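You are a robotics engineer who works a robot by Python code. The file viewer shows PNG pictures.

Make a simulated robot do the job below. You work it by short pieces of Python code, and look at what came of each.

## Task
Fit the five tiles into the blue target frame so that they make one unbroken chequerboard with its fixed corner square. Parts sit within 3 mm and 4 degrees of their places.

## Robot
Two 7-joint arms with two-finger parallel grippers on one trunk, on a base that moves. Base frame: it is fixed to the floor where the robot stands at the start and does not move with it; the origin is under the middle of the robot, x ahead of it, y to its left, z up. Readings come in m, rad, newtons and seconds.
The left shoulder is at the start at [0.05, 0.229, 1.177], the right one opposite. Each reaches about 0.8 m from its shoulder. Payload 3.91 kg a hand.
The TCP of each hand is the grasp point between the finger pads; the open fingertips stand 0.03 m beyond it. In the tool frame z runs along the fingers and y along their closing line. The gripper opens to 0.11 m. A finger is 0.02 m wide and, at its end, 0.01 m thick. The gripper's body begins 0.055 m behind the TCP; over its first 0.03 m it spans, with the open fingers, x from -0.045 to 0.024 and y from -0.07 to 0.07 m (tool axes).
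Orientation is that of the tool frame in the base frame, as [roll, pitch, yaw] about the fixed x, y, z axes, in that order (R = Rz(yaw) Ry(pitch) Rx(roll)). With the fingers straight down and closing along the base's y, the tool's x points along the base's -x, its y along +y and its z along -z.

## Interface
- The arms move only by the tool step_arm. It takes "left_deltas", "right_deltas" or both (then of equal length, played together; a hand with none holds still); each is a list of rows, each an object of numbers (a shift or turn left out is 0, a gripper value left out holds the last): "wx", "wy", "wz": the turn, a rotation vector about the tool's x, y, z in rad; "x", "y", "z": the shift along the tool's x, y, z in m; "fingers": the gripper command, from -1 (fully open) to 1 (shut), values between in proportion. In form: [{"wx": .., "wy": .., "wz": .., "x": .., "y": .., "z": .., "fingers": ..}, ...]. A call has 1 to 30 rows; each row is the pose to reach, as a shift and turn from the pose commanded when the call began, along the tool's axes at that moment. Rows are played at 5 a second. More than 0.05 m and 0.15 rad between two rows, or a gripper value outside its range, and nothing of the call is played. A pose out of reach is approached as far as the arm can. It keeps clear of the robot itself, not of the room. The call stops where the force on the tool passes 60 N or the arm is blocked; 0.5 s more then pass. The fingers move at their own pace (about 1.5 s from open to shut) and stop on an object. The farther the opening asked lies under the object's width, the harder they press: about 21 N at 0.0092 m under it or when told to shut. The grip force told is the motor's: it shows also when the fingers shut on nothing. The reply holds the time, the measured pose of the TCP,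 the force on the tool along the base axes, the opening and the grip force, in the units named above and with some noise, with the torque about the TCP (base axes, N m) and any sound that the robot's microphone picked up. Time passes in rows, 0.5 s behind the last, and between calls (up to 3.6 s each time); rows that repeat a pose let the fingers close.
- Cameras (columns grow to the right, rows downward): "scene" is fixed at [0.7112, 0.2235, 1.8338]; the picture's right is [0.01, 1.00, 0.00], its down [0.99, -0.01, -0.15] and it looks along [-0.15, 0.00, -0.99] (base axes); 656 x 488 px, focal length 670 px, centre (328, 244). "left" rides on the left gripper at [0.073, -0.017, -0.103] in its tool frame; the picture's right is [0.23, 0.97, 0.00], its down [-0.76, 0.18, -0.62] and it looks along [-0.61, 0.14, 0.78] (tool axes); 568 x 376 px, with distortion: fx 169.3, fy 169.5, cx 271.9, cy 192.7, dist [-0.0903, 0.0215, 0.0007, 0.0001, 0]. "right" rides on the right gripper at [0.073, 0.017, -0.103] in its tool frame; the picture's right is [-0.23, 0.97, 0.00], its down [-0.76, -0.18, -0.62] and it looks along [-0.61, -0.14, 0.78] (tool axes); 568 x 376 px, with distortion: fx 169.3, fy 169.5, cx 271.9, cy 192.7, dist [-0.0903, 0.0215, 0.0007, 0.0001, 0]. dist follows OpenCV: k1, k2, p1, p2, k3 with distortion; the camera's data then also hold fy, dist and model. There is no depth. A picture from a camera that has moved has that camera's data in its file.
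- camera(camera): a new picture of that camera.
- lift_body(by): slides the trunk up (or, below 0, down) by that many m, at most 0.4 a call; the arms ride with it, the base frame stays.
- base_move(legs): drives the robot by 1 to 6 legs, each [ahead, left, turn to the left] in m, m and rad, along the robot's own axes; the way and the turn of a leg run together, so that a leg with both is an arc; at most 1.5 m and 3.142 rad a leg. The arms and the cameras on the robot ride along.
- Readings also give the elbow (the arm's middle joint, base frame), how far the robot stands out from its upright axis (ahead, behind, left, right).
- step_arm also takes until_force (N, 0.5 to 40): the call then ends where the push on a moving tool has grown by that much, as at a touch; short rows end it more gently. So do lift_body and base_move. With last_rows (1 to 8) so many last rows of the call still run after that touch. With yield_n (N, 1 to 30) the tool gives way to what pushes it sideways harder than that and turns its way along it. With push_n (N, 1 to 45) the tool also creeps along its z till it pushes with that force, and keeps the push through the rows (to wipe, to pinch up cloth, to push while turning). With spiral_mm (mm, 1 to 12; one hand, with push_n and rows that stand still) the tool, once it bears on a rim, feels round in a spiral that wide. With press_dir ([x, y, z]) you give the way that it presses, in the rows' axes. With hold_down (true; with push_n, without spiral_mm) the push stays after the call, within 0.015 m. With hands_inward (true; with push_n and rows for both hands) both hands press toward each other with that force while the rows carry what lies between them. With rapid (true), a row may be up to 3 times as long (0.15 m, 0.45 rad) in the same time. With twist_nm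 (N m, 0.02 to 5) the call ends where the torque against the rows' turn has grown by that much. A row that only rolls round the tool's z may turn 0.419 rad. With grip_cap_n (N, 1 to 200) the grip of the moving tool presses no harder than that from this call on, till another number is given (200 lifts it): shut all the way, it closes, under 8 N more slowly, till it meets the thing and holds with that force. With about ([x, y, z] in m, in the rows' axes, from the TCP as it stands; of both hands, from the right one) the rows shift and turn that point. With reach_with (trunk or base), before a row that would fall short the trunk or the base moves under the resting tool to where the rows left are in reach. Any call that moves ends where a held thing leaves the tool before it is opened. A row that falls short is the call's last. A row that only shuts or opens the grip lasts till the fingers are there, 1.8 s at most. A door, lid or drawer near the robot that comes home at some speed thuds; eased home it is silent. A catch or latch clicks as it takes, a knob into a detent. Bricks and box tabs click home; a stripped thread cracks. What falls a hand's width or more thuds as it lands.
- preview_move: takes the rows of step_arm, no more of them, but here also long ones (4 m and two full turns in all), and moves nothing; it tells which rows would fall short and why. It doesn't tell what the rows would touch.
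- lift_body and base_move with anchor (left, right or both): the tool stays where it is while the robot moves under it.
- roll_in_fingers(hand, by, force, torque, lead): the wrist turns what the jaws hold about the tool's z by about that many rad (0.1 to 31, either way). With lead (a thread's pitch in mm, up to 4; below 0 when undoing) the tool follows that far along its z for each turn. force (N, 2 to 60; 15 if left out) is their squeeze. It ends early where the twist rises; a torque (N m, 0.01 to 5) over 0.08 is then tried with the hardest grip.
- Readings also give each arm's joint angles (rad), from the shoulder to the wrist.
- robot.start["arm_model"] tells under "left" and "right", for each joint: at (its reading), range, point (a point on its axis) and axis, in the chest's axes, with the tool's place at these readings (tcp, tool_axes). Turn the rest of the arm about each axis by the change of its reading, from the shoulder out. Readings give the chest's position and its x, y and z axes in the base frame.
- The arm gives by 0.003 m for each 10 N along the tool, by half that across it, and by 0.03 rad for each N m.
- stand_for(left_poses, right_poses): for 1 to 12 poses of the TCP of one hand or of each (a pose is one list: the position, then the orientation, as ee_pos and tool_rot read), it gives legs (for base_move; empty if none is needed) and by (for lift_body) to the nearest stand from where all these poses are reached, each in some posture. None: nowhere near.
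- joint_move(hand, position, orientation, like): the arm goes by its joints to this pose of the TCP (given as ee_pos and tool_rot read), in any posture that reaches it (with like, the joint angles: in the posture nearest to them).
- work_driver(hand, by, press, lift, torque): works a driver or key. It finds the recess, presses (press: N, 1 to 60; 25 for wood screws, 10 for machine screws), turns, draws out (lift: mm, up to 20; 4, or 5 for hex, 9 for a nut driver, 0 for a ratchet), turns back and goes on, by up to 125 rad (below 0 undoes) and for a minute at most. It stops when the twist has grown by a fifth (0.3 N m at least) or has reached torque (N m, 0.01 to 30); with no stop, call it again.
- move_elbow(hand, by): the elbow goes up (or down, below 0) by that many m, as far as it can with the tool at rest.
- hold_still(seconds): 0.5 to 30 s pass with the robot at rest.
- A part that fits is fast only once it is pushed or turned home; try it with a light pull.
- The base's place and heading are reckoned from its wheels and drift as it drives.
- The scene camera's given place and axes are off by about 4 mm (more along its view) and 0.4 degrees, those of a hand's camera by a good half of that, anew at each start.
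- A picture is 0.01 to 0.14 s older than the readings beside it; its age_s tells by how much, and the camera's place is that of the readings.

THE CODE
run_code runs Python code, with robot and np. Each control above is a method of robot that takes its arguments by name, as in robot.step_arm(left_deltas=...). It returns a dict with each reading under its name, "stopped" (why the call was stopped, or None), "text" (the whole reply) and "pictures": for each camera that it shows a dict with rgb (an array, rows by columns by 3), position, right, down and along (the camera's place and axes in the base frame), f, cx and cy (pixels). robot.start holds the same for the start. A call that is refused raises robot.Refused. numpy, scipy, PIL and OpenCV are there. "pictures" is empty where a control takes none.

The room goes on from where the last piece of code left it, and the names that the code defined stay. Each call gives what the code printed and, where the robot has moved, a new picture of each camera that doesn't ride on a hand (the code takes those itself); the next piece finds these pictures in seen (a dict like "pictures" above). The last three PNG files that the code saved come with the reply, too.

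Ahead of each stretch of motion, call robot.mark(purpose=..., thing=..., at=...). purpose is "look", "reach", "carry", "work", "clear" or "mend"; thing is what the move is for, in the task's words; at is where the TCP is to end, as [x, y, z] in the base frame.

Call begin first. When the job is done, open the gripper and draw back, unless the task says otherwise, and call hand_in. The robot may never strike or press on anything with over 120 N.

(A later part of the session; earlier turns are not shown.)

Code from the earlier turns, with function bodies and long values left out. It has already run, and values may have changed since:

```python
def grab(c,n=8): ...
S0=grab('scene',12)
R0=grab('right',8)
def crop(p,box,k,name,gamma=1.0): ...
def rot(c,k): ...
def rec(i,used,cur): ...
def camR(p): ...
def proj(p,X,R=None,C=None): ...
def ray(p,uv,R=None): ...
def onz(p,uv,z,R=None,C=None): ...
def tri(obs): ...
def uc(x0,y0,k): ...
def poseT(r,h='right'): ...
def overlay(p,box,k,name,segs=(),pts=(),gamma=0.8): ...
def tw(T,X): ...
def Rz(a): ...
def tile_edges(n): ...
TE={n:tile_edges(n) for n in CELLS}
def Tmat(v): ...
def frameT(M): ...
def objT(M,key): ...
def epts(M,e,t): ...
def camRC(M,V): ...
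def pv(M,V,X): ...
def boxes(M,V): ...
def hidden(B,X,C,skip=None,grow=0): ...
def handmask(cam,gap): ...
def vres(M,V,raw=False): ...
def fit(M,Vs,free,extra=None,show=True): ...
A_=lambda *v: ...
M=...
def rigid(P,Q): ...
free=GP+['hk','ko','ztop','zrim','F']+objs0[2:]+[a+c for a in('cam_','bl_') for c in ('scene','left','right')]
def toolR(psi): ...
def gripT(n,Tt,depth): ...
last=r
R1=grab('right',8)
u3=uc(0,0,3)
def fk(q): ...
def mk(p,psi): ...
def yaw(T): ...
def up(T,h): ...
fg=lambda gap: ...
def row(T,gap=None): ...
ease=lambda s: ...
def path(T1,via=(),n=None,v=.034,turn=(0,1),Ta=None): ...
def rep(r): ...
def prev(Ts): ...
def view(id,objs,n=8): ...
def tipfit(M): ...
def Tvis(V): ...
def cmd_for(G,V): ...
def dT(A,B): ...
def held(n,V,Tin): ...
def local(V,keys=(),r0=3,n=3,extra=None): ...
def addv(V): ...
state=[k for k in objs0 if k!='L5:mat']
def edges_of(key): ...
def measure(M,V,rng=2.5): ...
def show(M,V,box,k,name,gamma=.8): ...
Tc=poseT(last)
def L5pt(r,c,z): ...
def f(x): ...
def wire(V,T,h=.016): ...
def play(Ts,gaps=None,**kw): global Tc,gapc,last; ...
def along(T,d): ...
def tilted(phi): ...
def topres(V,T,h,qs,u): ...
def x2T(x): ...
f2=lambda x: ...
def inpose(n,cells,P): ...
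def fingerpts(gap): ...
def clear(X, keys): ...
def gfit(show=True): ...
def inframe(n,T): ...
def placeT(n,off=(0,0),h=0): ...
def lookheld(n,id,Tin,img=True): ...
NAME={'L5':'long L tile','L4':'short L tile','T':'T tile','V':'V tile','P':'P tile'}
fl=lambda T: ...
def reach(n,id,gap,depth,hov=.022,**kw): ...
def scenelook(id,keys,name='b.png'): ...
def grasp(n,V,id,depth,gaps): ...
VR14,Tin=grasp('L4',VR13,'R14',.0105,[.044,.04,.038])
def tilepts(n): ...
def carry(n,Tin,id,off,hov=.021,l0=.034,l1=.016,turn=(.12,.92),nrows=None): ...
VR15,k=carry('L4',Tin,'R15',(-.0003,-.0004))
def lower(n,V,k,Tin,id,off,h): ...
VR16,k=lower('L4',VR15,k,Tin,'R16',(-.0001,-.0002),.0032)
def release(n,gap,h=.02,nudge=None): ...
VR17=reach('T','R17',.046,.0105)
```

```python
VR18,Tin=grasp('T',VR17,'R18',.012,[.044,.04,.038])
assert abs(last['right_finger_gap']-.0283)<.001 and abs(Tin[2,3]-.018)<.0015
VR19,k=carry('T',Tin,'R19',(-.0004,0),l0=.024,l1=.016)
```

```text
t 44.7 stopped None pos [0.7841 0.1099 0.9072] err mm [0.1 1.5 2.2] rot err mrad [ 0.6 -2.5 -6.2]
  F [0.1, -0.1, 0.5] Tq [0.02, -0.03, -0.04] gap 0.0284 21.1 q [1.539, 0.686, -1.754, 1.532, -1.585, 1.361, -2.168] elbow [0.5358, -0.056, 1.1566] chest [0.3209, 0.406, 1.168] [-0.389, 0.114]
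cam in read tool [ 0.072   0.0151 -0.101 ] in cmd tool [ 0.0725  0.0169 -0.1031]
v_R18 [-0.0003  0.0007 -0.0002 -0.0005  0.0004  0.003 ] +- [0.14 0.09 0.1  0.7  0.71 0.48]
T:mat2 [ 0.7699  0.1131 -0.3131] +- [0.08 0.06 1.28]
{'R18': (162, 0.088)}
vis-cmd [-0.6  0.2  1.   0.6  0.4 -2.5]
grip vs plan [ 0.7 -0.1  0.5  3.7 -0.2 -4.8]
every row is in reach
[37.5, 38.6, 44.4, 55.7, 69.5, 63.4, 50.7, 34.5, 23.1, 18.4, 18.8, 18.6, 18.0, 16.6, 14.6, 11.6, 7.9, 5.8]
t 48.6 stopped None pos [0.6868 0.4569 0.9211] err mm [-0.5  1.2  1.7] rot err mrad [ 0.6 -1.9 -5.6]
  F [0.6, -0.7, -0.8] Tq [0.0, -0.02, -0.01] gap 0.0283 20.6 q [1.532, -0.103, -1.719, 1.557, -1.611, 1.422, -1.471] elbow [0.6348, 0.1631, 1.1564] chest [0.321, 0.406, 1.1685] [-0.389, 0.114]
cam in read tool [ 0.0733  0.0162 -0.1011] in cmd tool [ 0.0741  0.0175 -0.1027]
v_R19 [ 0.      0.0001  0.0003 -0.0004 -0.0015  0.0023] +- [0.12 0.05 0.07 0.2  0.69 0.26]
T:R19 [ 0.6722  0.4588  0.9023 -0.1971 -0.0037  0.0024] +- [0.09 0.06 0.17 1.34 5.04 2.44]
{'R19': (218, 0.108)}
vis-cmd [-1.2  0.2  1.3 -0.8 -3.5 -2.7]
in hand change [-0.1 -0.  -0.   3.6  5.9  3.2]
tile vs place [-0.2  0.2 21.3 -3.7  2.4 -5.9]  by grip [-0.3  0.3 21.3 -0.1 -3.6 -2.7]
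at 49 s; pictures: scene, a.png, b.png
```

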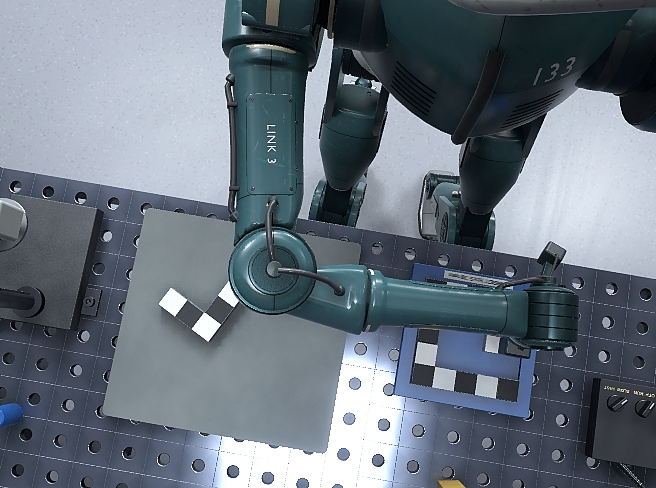

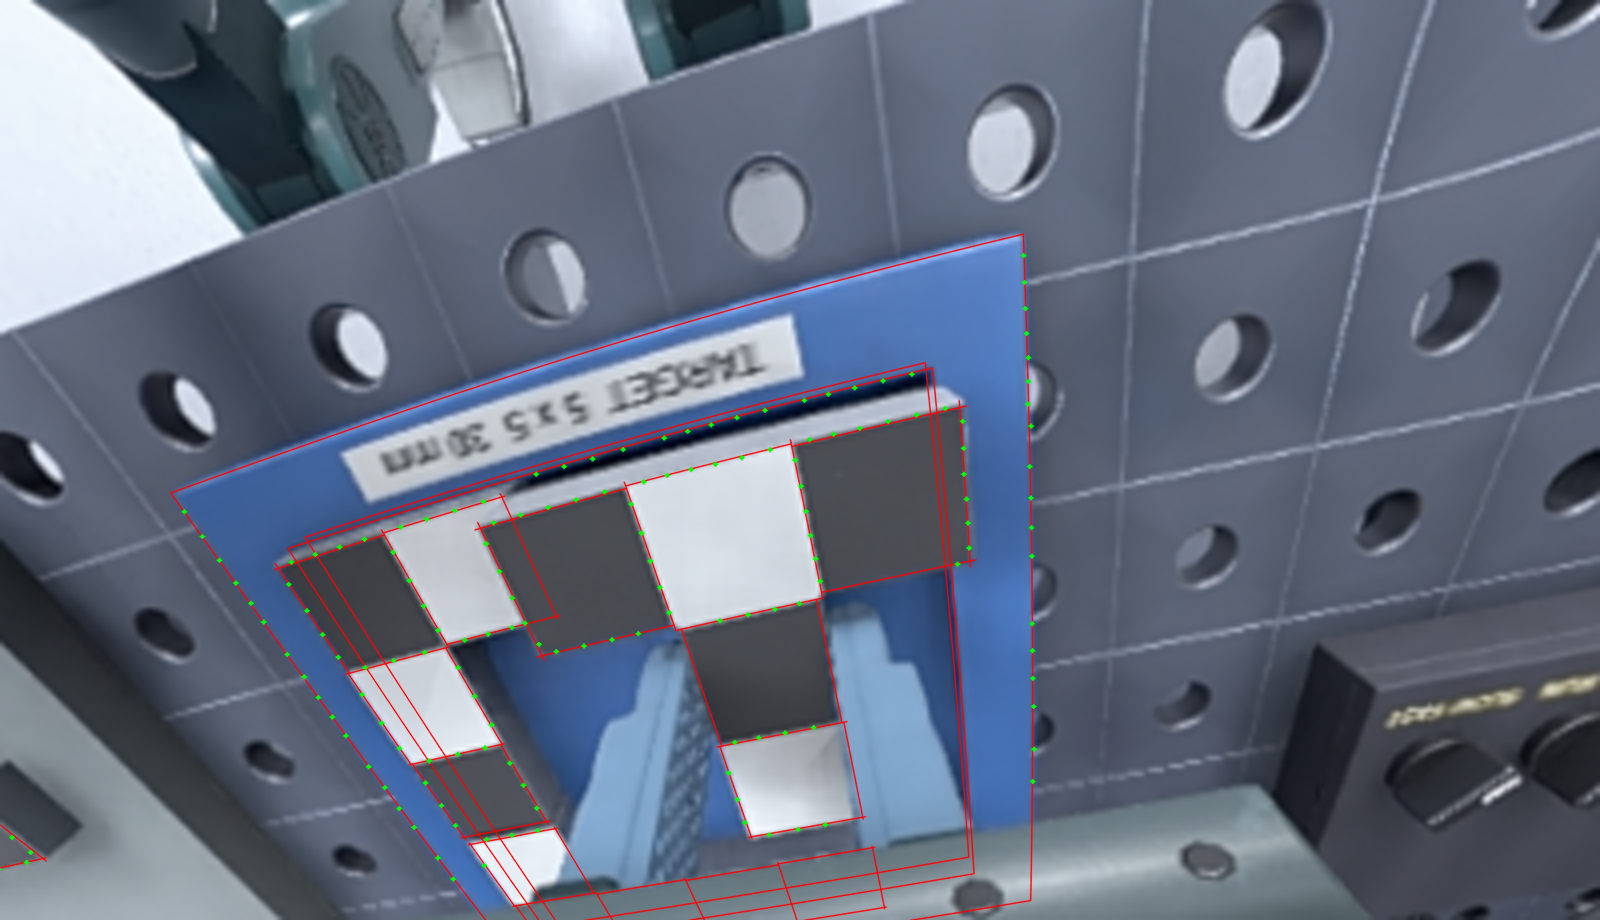

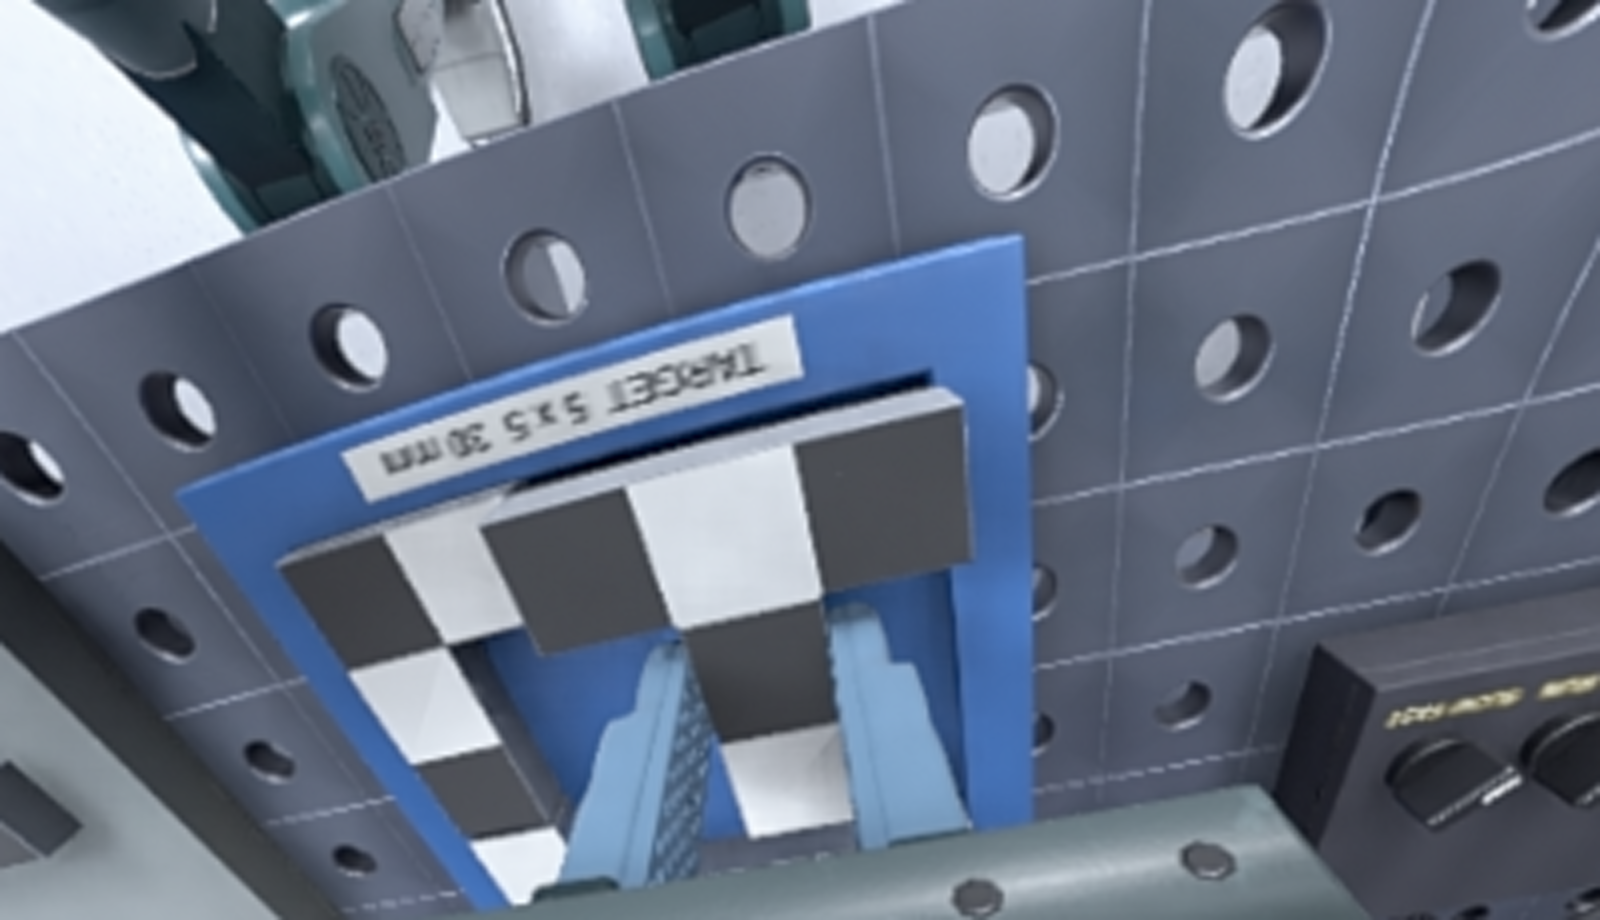

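```python
VR20,k=lower('T',VR19,k,Tin,'R20',(-.0004,.0001),.0003)
```

```text
step [ -0.2  -0.1 -21.    0.    0.    4.3]
t 49.9 stopped None pos [0.6872 0.4556 0.8983] err mm [ 0.1 -0.1 -0.1] rot err mrad [ 3.3 -3.5 -2.8]
  F [0.7, 0.2, 2.0] Tq [0.07, 0.01, -0.04] gap 0.0283 21.4 q [1.497, -0.106, -1.752, 1.543, -1.642, 1.389, -1.482] elbow [0.6391, 0.163, 1.1421] chest [0.3209, 0.406, 1.1685] [-0.389, 0.114]
cam in read tool [ 0.0738  0.0175 -0.1026] in cmd tool [ 0.0739  0.0172 -0.1024]
v_R20 [-0.0003  0.0001  0.0003 -0.0004 -0.0034  0.0012] +- [0.12 0.04 0.06 0.17 0.79 0.3 ]
T:R20 [ 0.672   0.4587  0.881  -0.1886  0.0064 -0.0003] +- [0.08 0.05 0.16 1.3  5.52 2.49]
{'R20': (196, 0.098)}
vis-cmd [-1.2  0.3  1.1  0.2 -4.   0.9]
in hand change [ 0.  -0.  -0.1 -5.4  3.7  2.5]
tile vs place [-0.5  0.1  0.1  6.4 -0.2  2.7]  by grip [-0.5  0.1 -0.   1.  -3.9  5.2]
at 50 s; pictures: scene, a.png, b.png
```

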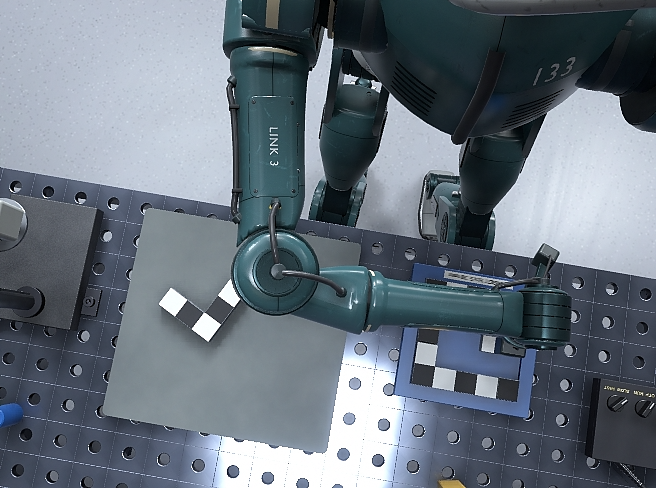

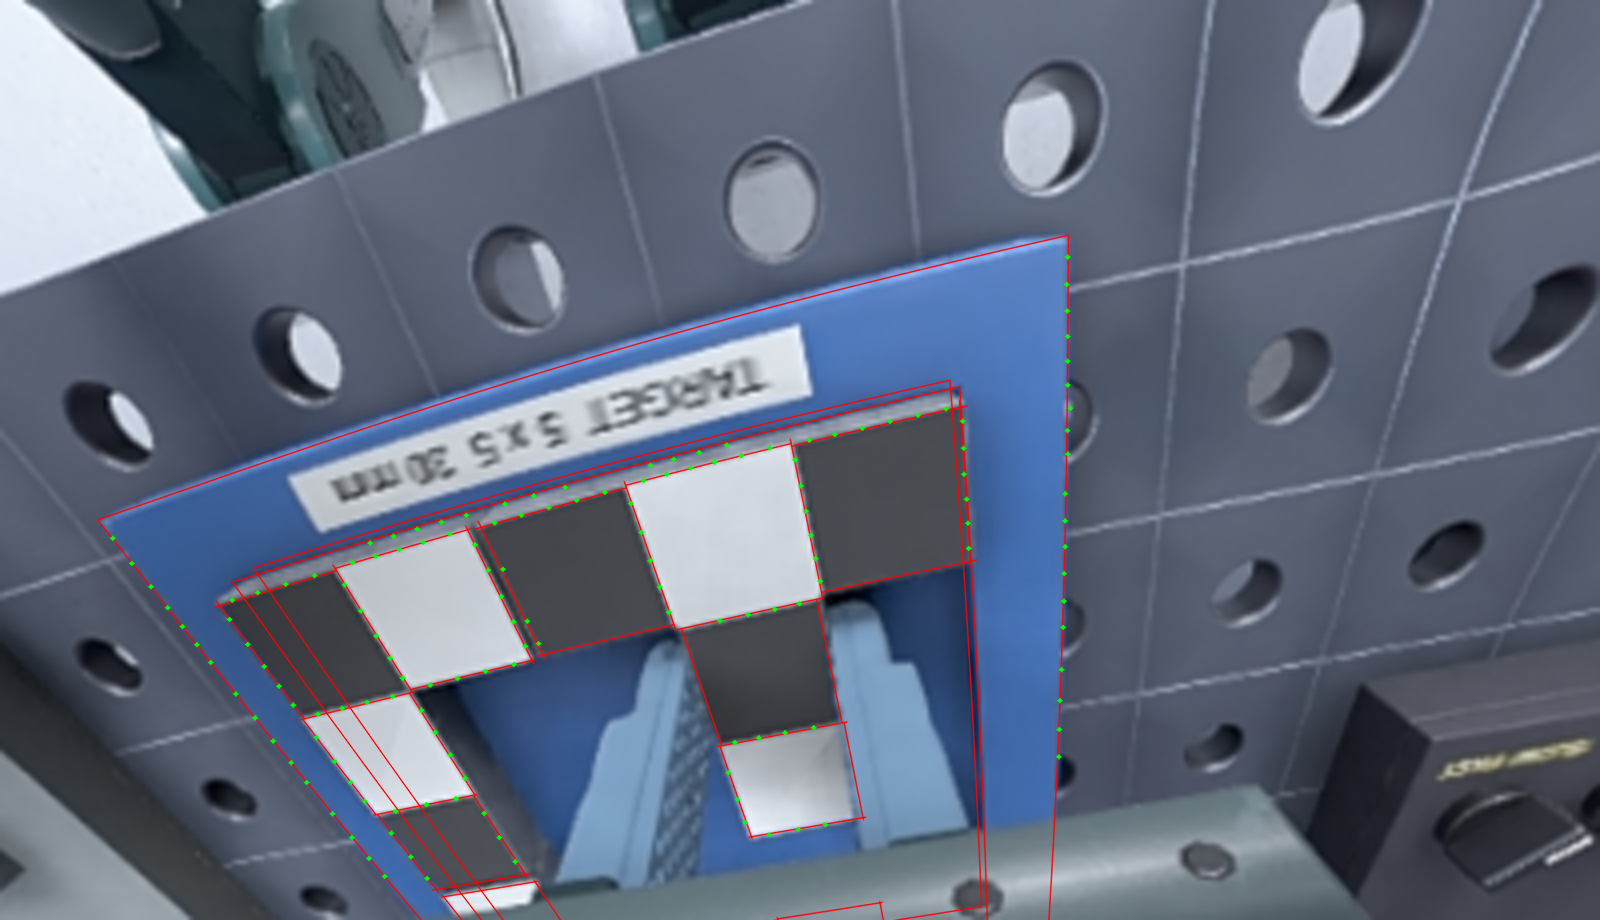

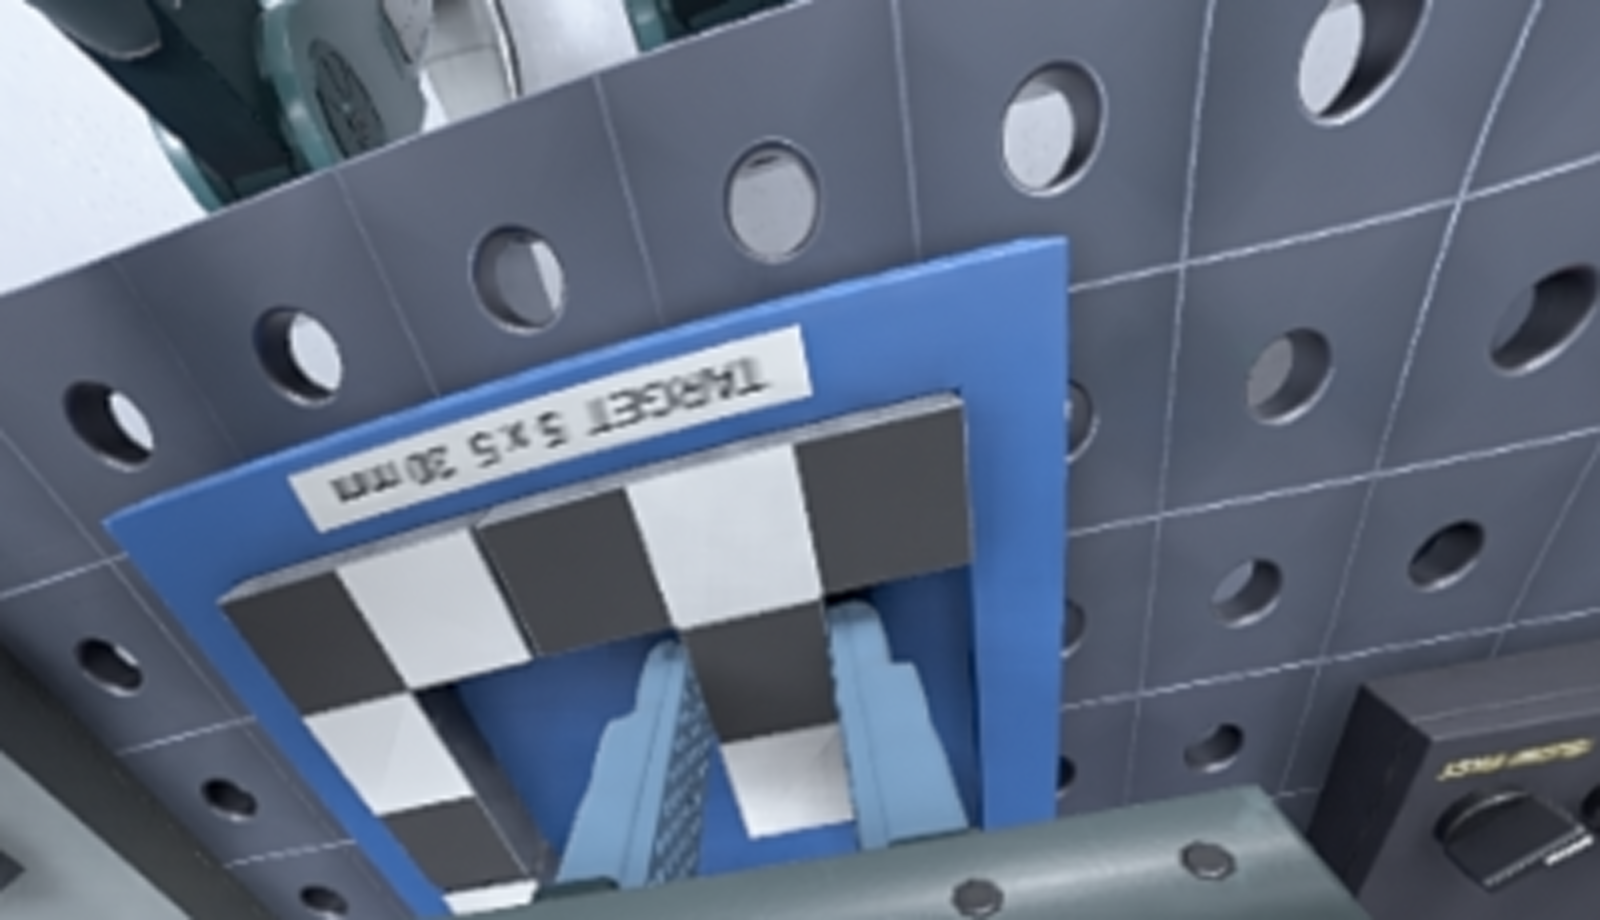

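```python
print(tri([(R0,(231,221)),(R1,u3(113,588))]), tri([(S0,(24,207)),(R0,(231,221)),(R1,u3(113,588))]))
sh=np.array([.326,.171]); w=gripT('V',objT(M,'V:mat'),.01)[:2,3]; d=np.linalg.norm(w-sh); a=(.311**2-.3**2+d*d)/(2*d); u=(w-sh)/d
el=sh+u*a+np.array([u[1],-u[0]])*np.sqrt(.311**2-a*a); print(w,el)
g=tri([(S0,(24,207)),(R0,(231,221)),(R1,u3(113,588))])[0]
print(np.linalg.norm(np.linspace(np.r_[el,1.15],np.r_[w,1.097],50)-g,axis=1).min(), 'at T:',np.linalg.norm(np.linspace([.5358,-.056,1.1566],[.784,.11,1.097],50)-g,axis=1).min())
```

```text
(array([ 0.6532, -0.2045,  1.0188]), [array([-2.4,  8.3]), array([ 4.3, -9.6])]) (array([ 0.6005, -0.1482,  1.0618]), [array([-17.1,  44.8]), array([10. ,  4.6]), array([-66.9, -32. ])])
[0.6639 0.0261] [ 0.4073 -0.1292]
0.13081153114648097 at T: 0.14575618821345257
at 50 s; pictures: none, as the robot has not moved
```

```python
release('T',.040,h=.022)
VR21=reach('V','R21',.108,.0105)
VS21=scenelook('S21',['T:in','L4:in','L5:in'])
gfit(); print({k:M[k] for k in state if k.endswith(':in')})
```

```text
t 51.2 stopped None pos [0.6859 0.4552 0.9209] err mm [-1.2 -0.5  0.5] rot err mrad [ 3.3 -3.5 -2.8]
  F [0.1, 0.2, -0.2] Tq [-0.02, 0.0, -0.01] gap 0.0402 0.1 q [1.532, -0.099, -1.717, 1.562, -1.611, 1.421, -1.477] elbow [0.6388, 0.1616, 1.1539] chest [0.3209, 0.4059, 1.1684] [-0.389, 0.114]
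every row is in reach
[14.1, 24.9, 35.7, 44.1, 49.5, 53.4, 61.0, 49.9, 49.8, 49.0, 46.0, 41.9, 35.1, 26.3, 18.8, 15.6]
t 54.8 stopped None pos [0.6652 0.0279 0.9295] err mm [1.3 1.8 0.4] rot err mrad [-3.3 -0.   0.4]
  F [-0.6, -0.3, 0.2] Tq [0.0, 0.0, 0.0] gap 0.1062 0.0 q [1.569, 1.164, -1.731, 1.969, -1.639, 1.422, -1.871] elbow [0.4135, -0.1258, 1.1656] chest [0.321, 0.406, 1.1681] [-0.389, 0.114]
cam in read tool [ 0.0734  0.0151 -0.1025] in cmd tool [ 0.0737  0.0175 -0.1027]
v_R21 [ 0.0005 -0.0004 -0.001  -0.0014 -0.0009 -0.0016] +- [0.19 0.19 0.12 1.19 1.29 0.57]
{'R21': (77, 0.08)}
vis-cmd [-0.1  0.1  0.2 -4.5 -1.5  1.4]
T:in [-0.0004  0.0001  0.0005] +- [0.07 0.07 2.1 ]
L4:in [-0.0001 -0.0006  0.0018] +- [0.07 0.08 2.94]
L5:in [0.0011 0.0004 0.0001] +- [0.06 0.06 1.42]
{'S21': (108, 0.06)}
{'a': array([0.03]), 'g': array([0.0011]), 'gw': array([0.0008]), 'wi': array([0.0757]), 'wo': array([0.0948]), 'dep': array([0.0076]), 'hk': array([0.0081]), 'ztop': array([0.888]), 'zrim': array([0.8727]), 'F': array([ 0.7082,  0.421 , -0.1913]), 'cam_right': array([-0.0001,  0.0016, -0.0031, -0.0006, -0.0006,  0.0027])}
{'L5:in': array([ 0.001 ,  0.0003, -0.0008]), 'L4:in': array([-0.0003, -0.0006,  0.0008]), 'T:in': array([-0.0005,  0.0001,  0.0003])}
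at 55 s; pictures: scene, a.png, b.png
```

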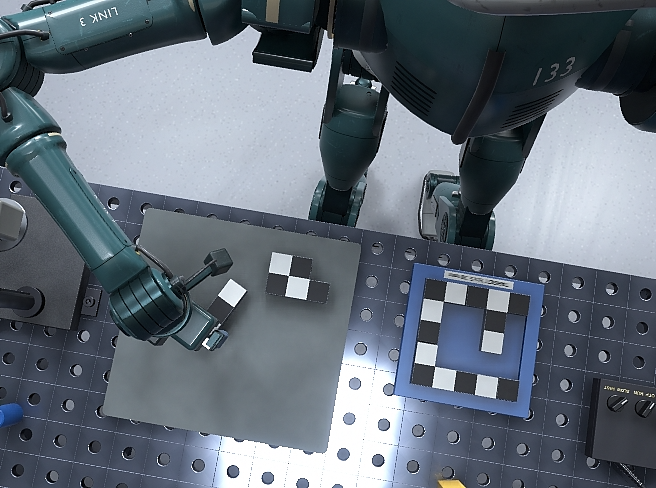

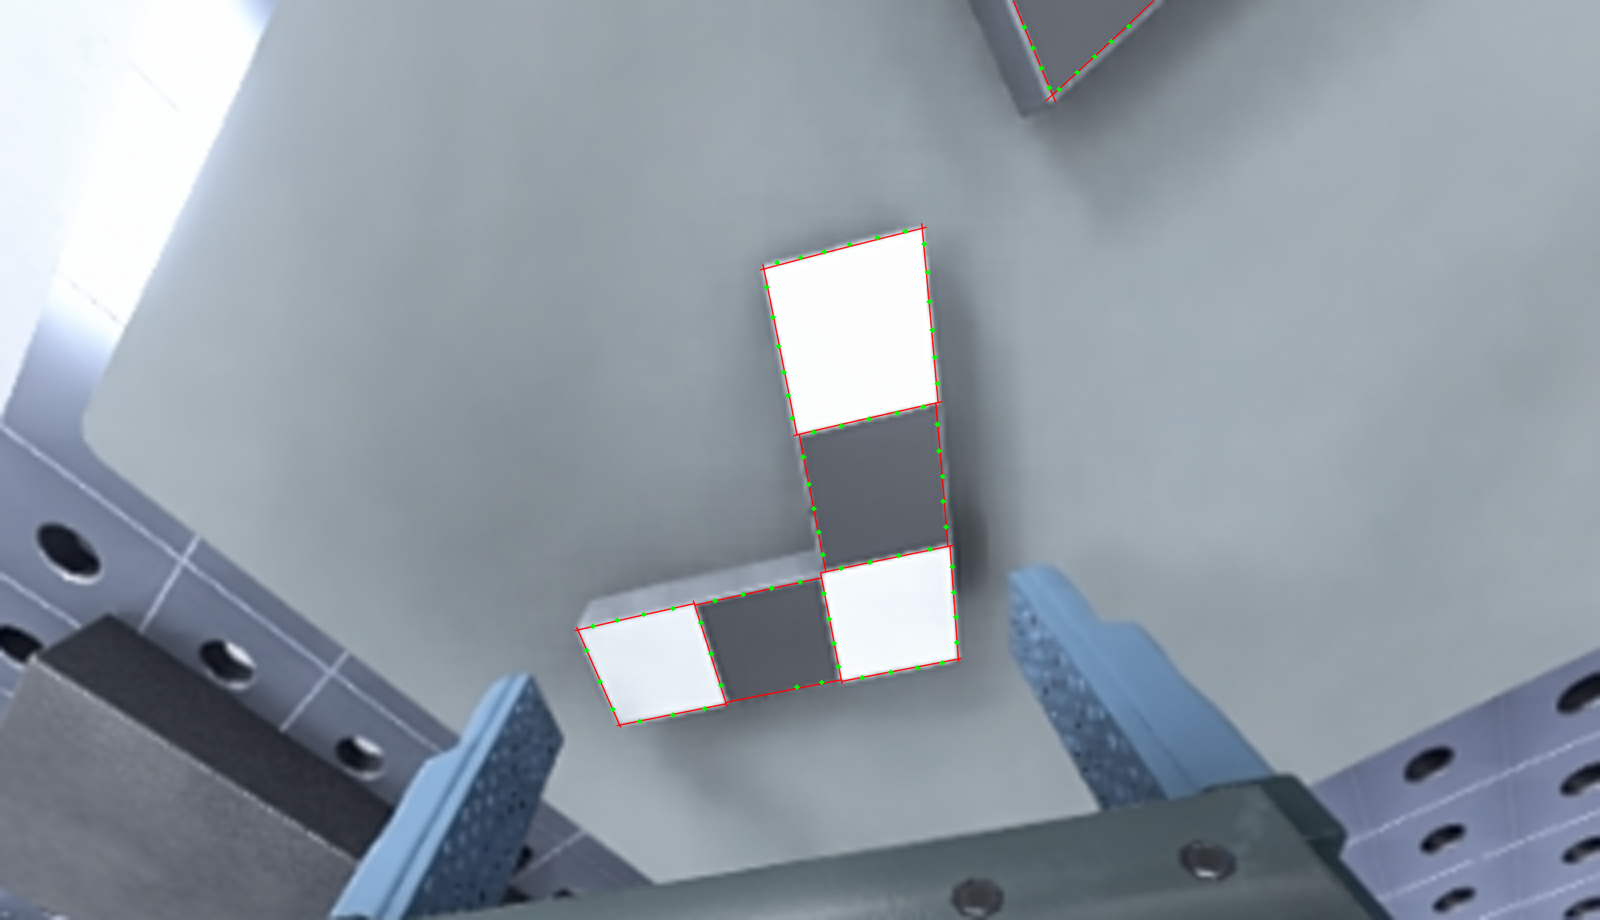

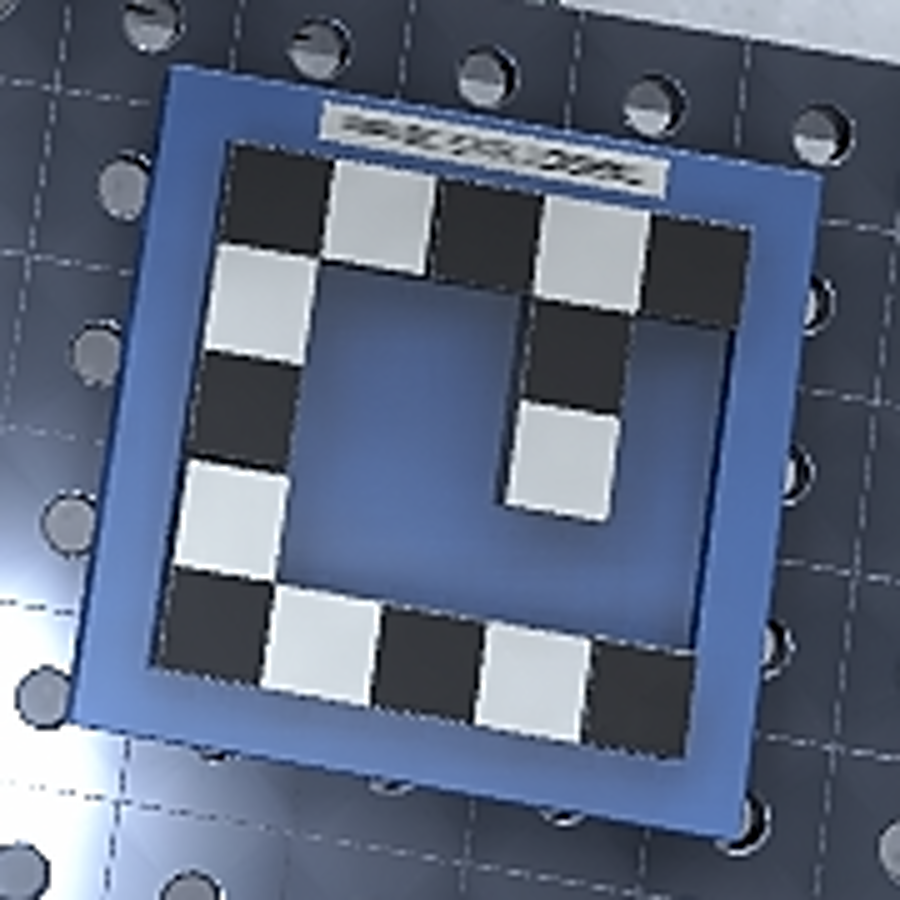

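```python
CT=tipfit(M)[1][:3]
VR22,Tin=grasp('V',VR21,'R22',.011,[.104,.10,.098])
```

```text
t 56.7 stopped None pos [0.6635 0.0267 0.9067] err mm [-0.5  0.6  0.2] rot err mrad [ 0.9 -2.   0.8]
  F [0.0, -0.3, 0.2] Tq [0.02, 0.01, -0.01] gap 0.0884 21.2 q [1.55, 1.155, -1.785, 1.953, -1.663, 1.354, -1.874] elbow [0.4125, -0.1249, 1.16] chest [0.3225, 0.4064, 1.1685] [-0.389, 0.114]
cam in read tool [ 0.0724  0.0163 -0.1028] in cmd tool [ 0.0733  0.0162 -0.1029]
v_R22 [-0.0001  0.0003 -0.0008 -0.0018 -0.0017  0.0001] +- [0.19 0.23 0.11 1.19 1.28 1.49]
V:mat2 [ 0.6582  0.0451 -0.6542] +- [0.17 0.14 1.63]
{'R22': (76, 0.09)}
vis-cmd [-0.7  0.   0.5 -0.7 -3.1  4.1]
grip vs plan [-0.3  0.  -0.   4.   1.1  1.8]
at 57 s; pictures: scene, a.png
```

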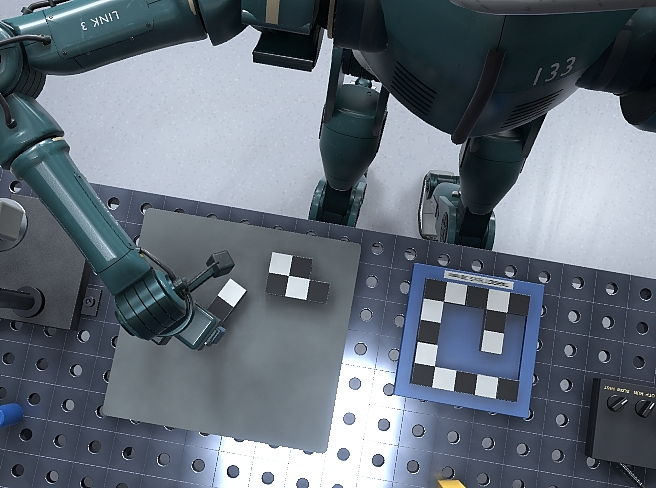

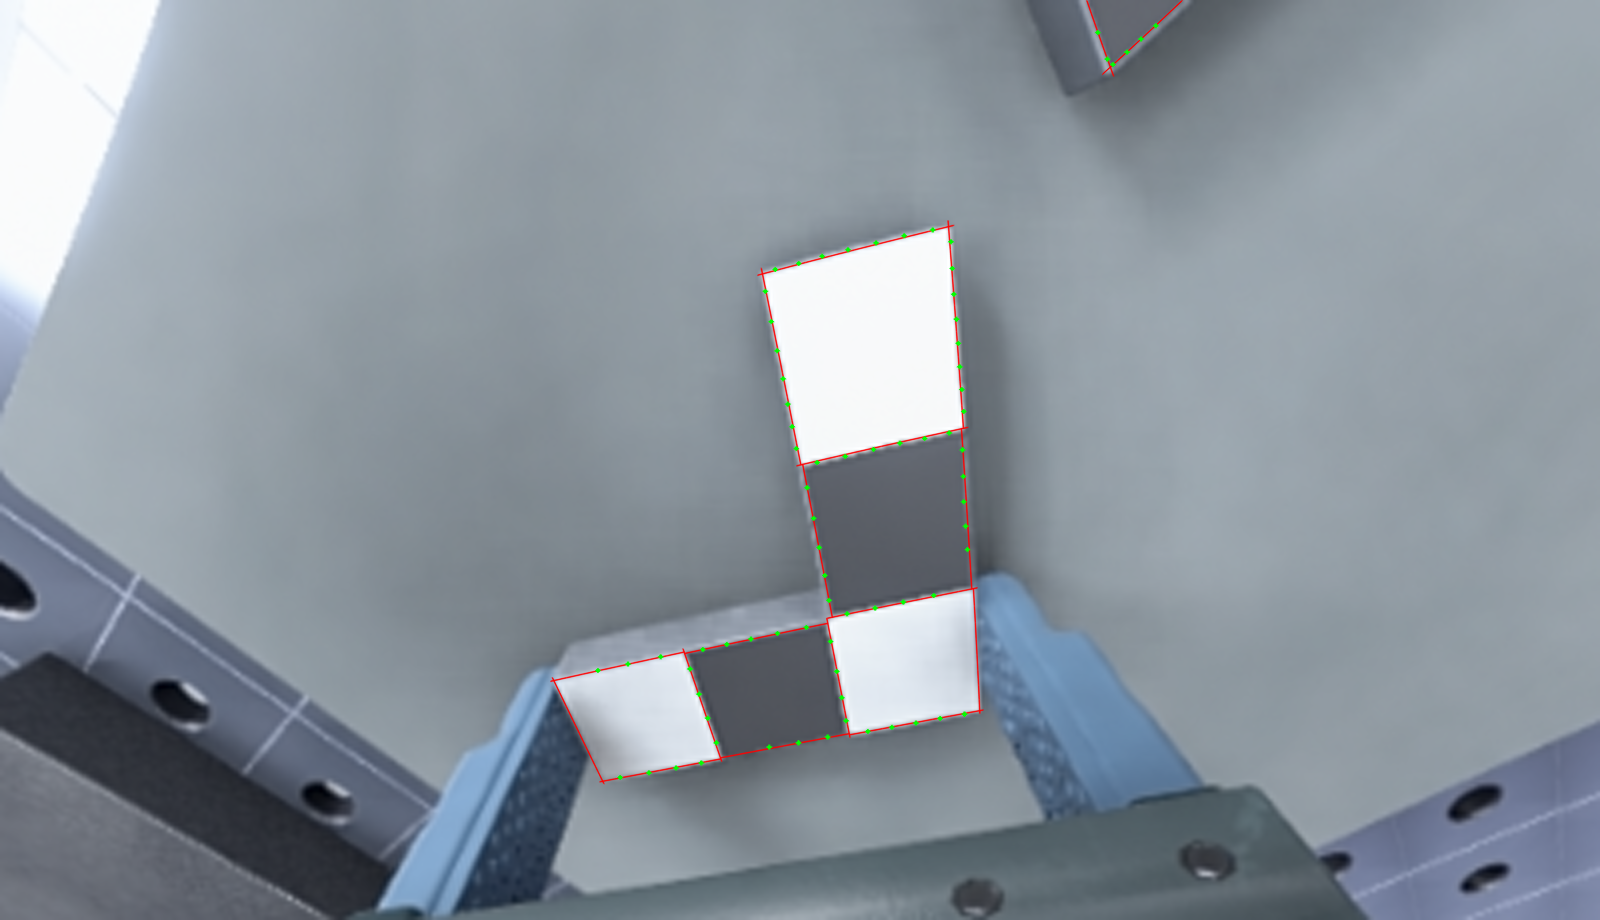

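```python
VR23,k=carry('V',Tin,'R23',(-.0002,.0001),l0=.034,l1=.018)
```

```text
every row is in reach
[26.4, 25.6, 22.4, 18.8, 18.5, 18.4, 18.2, 18.0, 17.7, 28.1, 29.1, 26.3, 23.7, 22.9, 21.6, 19.9, 17.7, 15.0, 11.5, 7.5, 5.2]
t 61.2 stopped None pos [0.7408 0.4453 0.9214] err mm [-1.2 -0.   1.6] rot err mrad [1.9 1.5 1.9]
  F [0.1, 0.0, -0.3] Tq [-0.03, 0.02, -0.01] gap 0.0884 21.1 q [1.518, -0.11, -1.7, 1.361, -1.593, 1.435, -1.674] elbow [0.6382, 0.1628, 1.1494] chest [0.3226, 0.4064, 1.1682] [-0.389, 0.114]
cam in read tool [ 0.0734  0.0156 -0.1012] in cmd tool [ 0.0744  0.015  -0.1029]
v_R23 [ 0.0003  0.0009  0.0002 -0.0012  0.0016 -0.0009] +- [0.09 0.05 0.05 0.29 0.53 0.24]
V:R23 [ 0.7268  0.4592  0.9024 -0.1858 -0.0018  0.01  ] +- [0.04 0.04 0.1  0.87 2.82 2.72]
{'R23': (320, 0.125)}
vis-cmd [-2.1 -0.8  1.1 -0.1  2.   2.5]
in hand change [ 0.1 -0.  -0.4  1.3  8.1 -2.9]
tile vs place [-1.  -0.9 21.6 -1.8 10.   5.5]  by grip [-0.9 -0.9 21.2 -0.5  1.9  2.5]
at 61 s; pictures: scene, a.png, b.png
```

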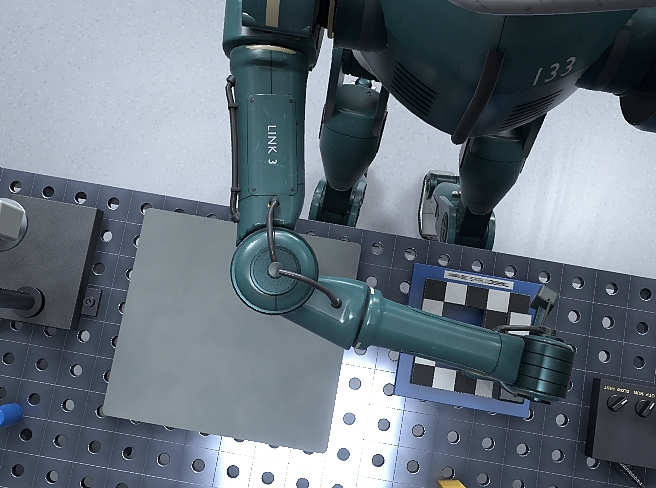

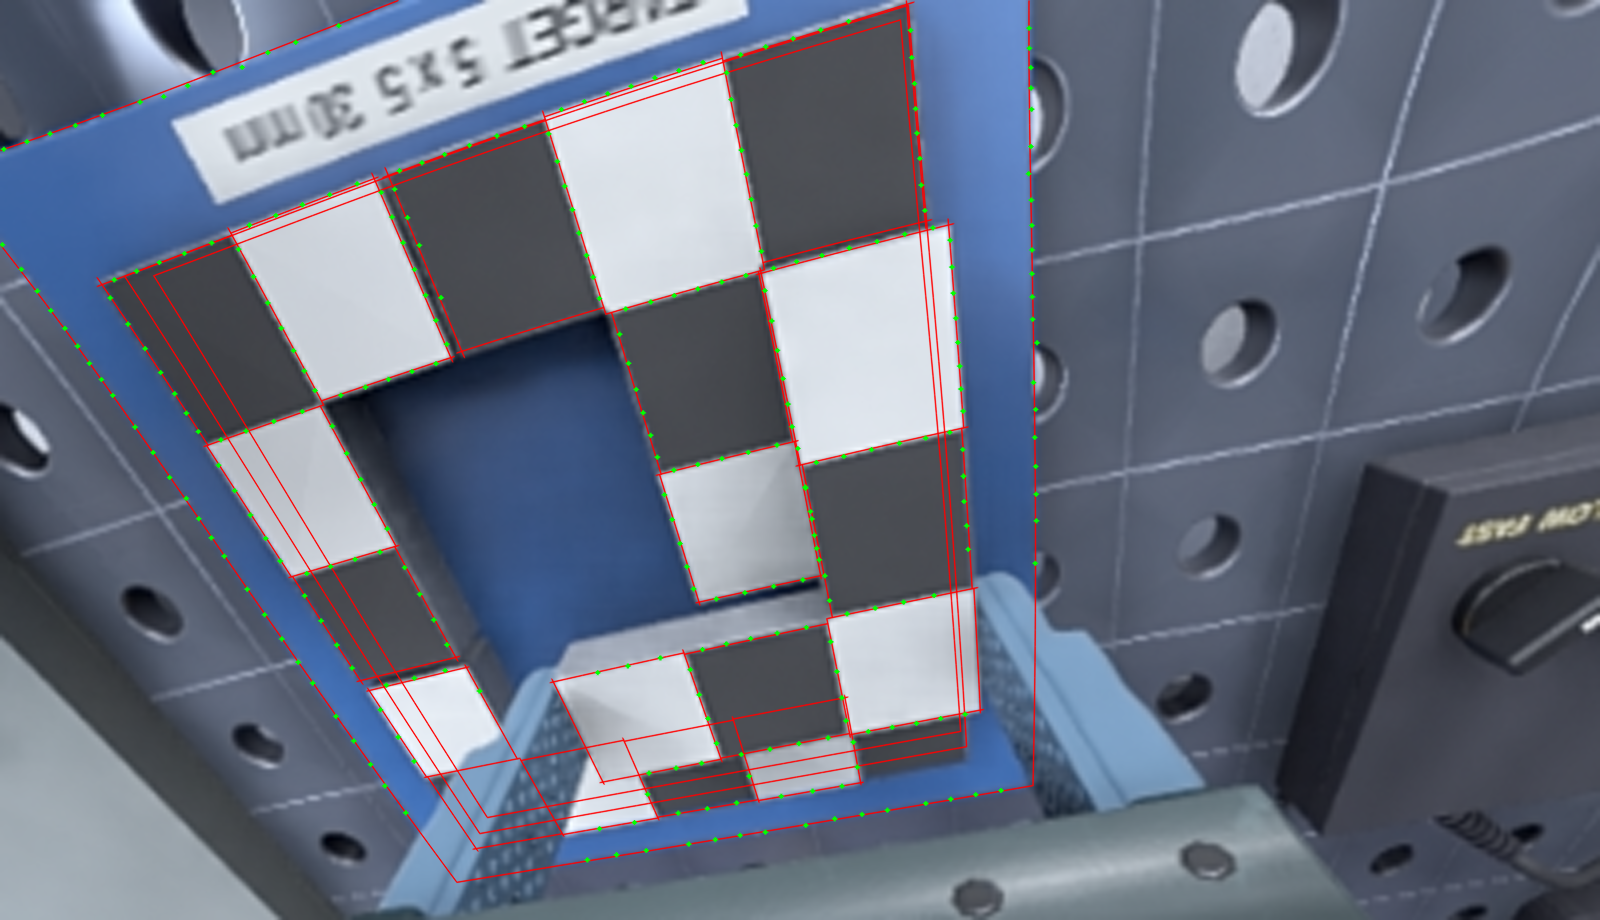

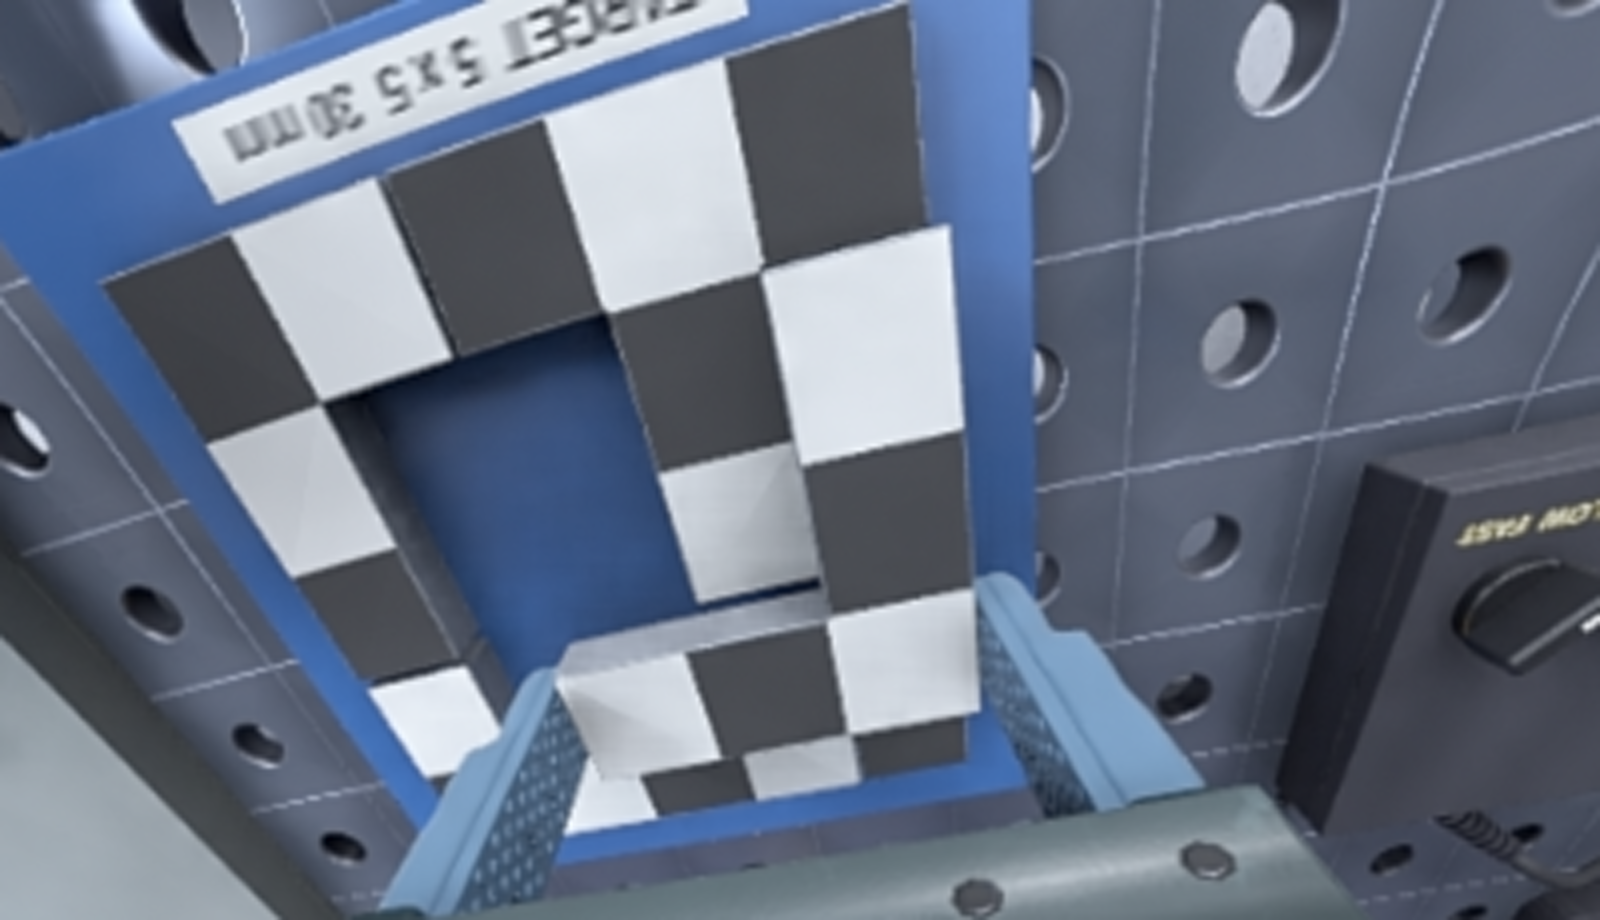

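```python
VR24,k=lower('V',VR23,k,Tin,'R24',(-.0005,-.0003),.0037)
```

```text
step [  0.5   0.4 -17.7  -0.   -0.   -4. ]
t 62.7 stopped None pos [0.7435 0.4465 0.9037] err mm [1.  0.7 1.6] rot err mrad [2.9 1.3 4.9]
  F [-0.1, -0.1, 0.2] Tq [-0.03, 0.04, 0.0] gap 0.0884 21.3 q [1.491, -0.122, -1.723, 1.335, -1.614, 1.408, -1.682] elbow [0.6367, 0.1659, 1.1398] chest [0.3225, 0.4063, 1.1682] [-0.389, 0.114]
cam in read tool [ 0.0752  0.0169 -0.1023] in cmd tool [ 0.0743  0.0172 -0.104 ]
v_R24 [ 0.0012 -0.0004 -0.0006 -0.0015  0.004  -0.0014] +- [0.07 0.06 0.04 0.41 0.52 0.21]
V:R24 [ 0.7286  0.4606  0.8848 -0.1874  0.0014  0.0106] +- [0.03 0.03 0.1  0.78 2.33 2.55]
{'R24': (324, 0.111)}
vis-cmd [-0.8  0.1  1.2 -0.7  3.9  5.1]
in hand change [ 0.1 -0.  -0.4 -2.8  6.9 -2.7]
tile vs place [ 0.5  0.8  4.   1.4 10.6  3.9]  by grip [ 0.6  0.8  3.6 -1.4  3.7  1.1]
at 63 s; pictures: scene, a.png, b.png
```

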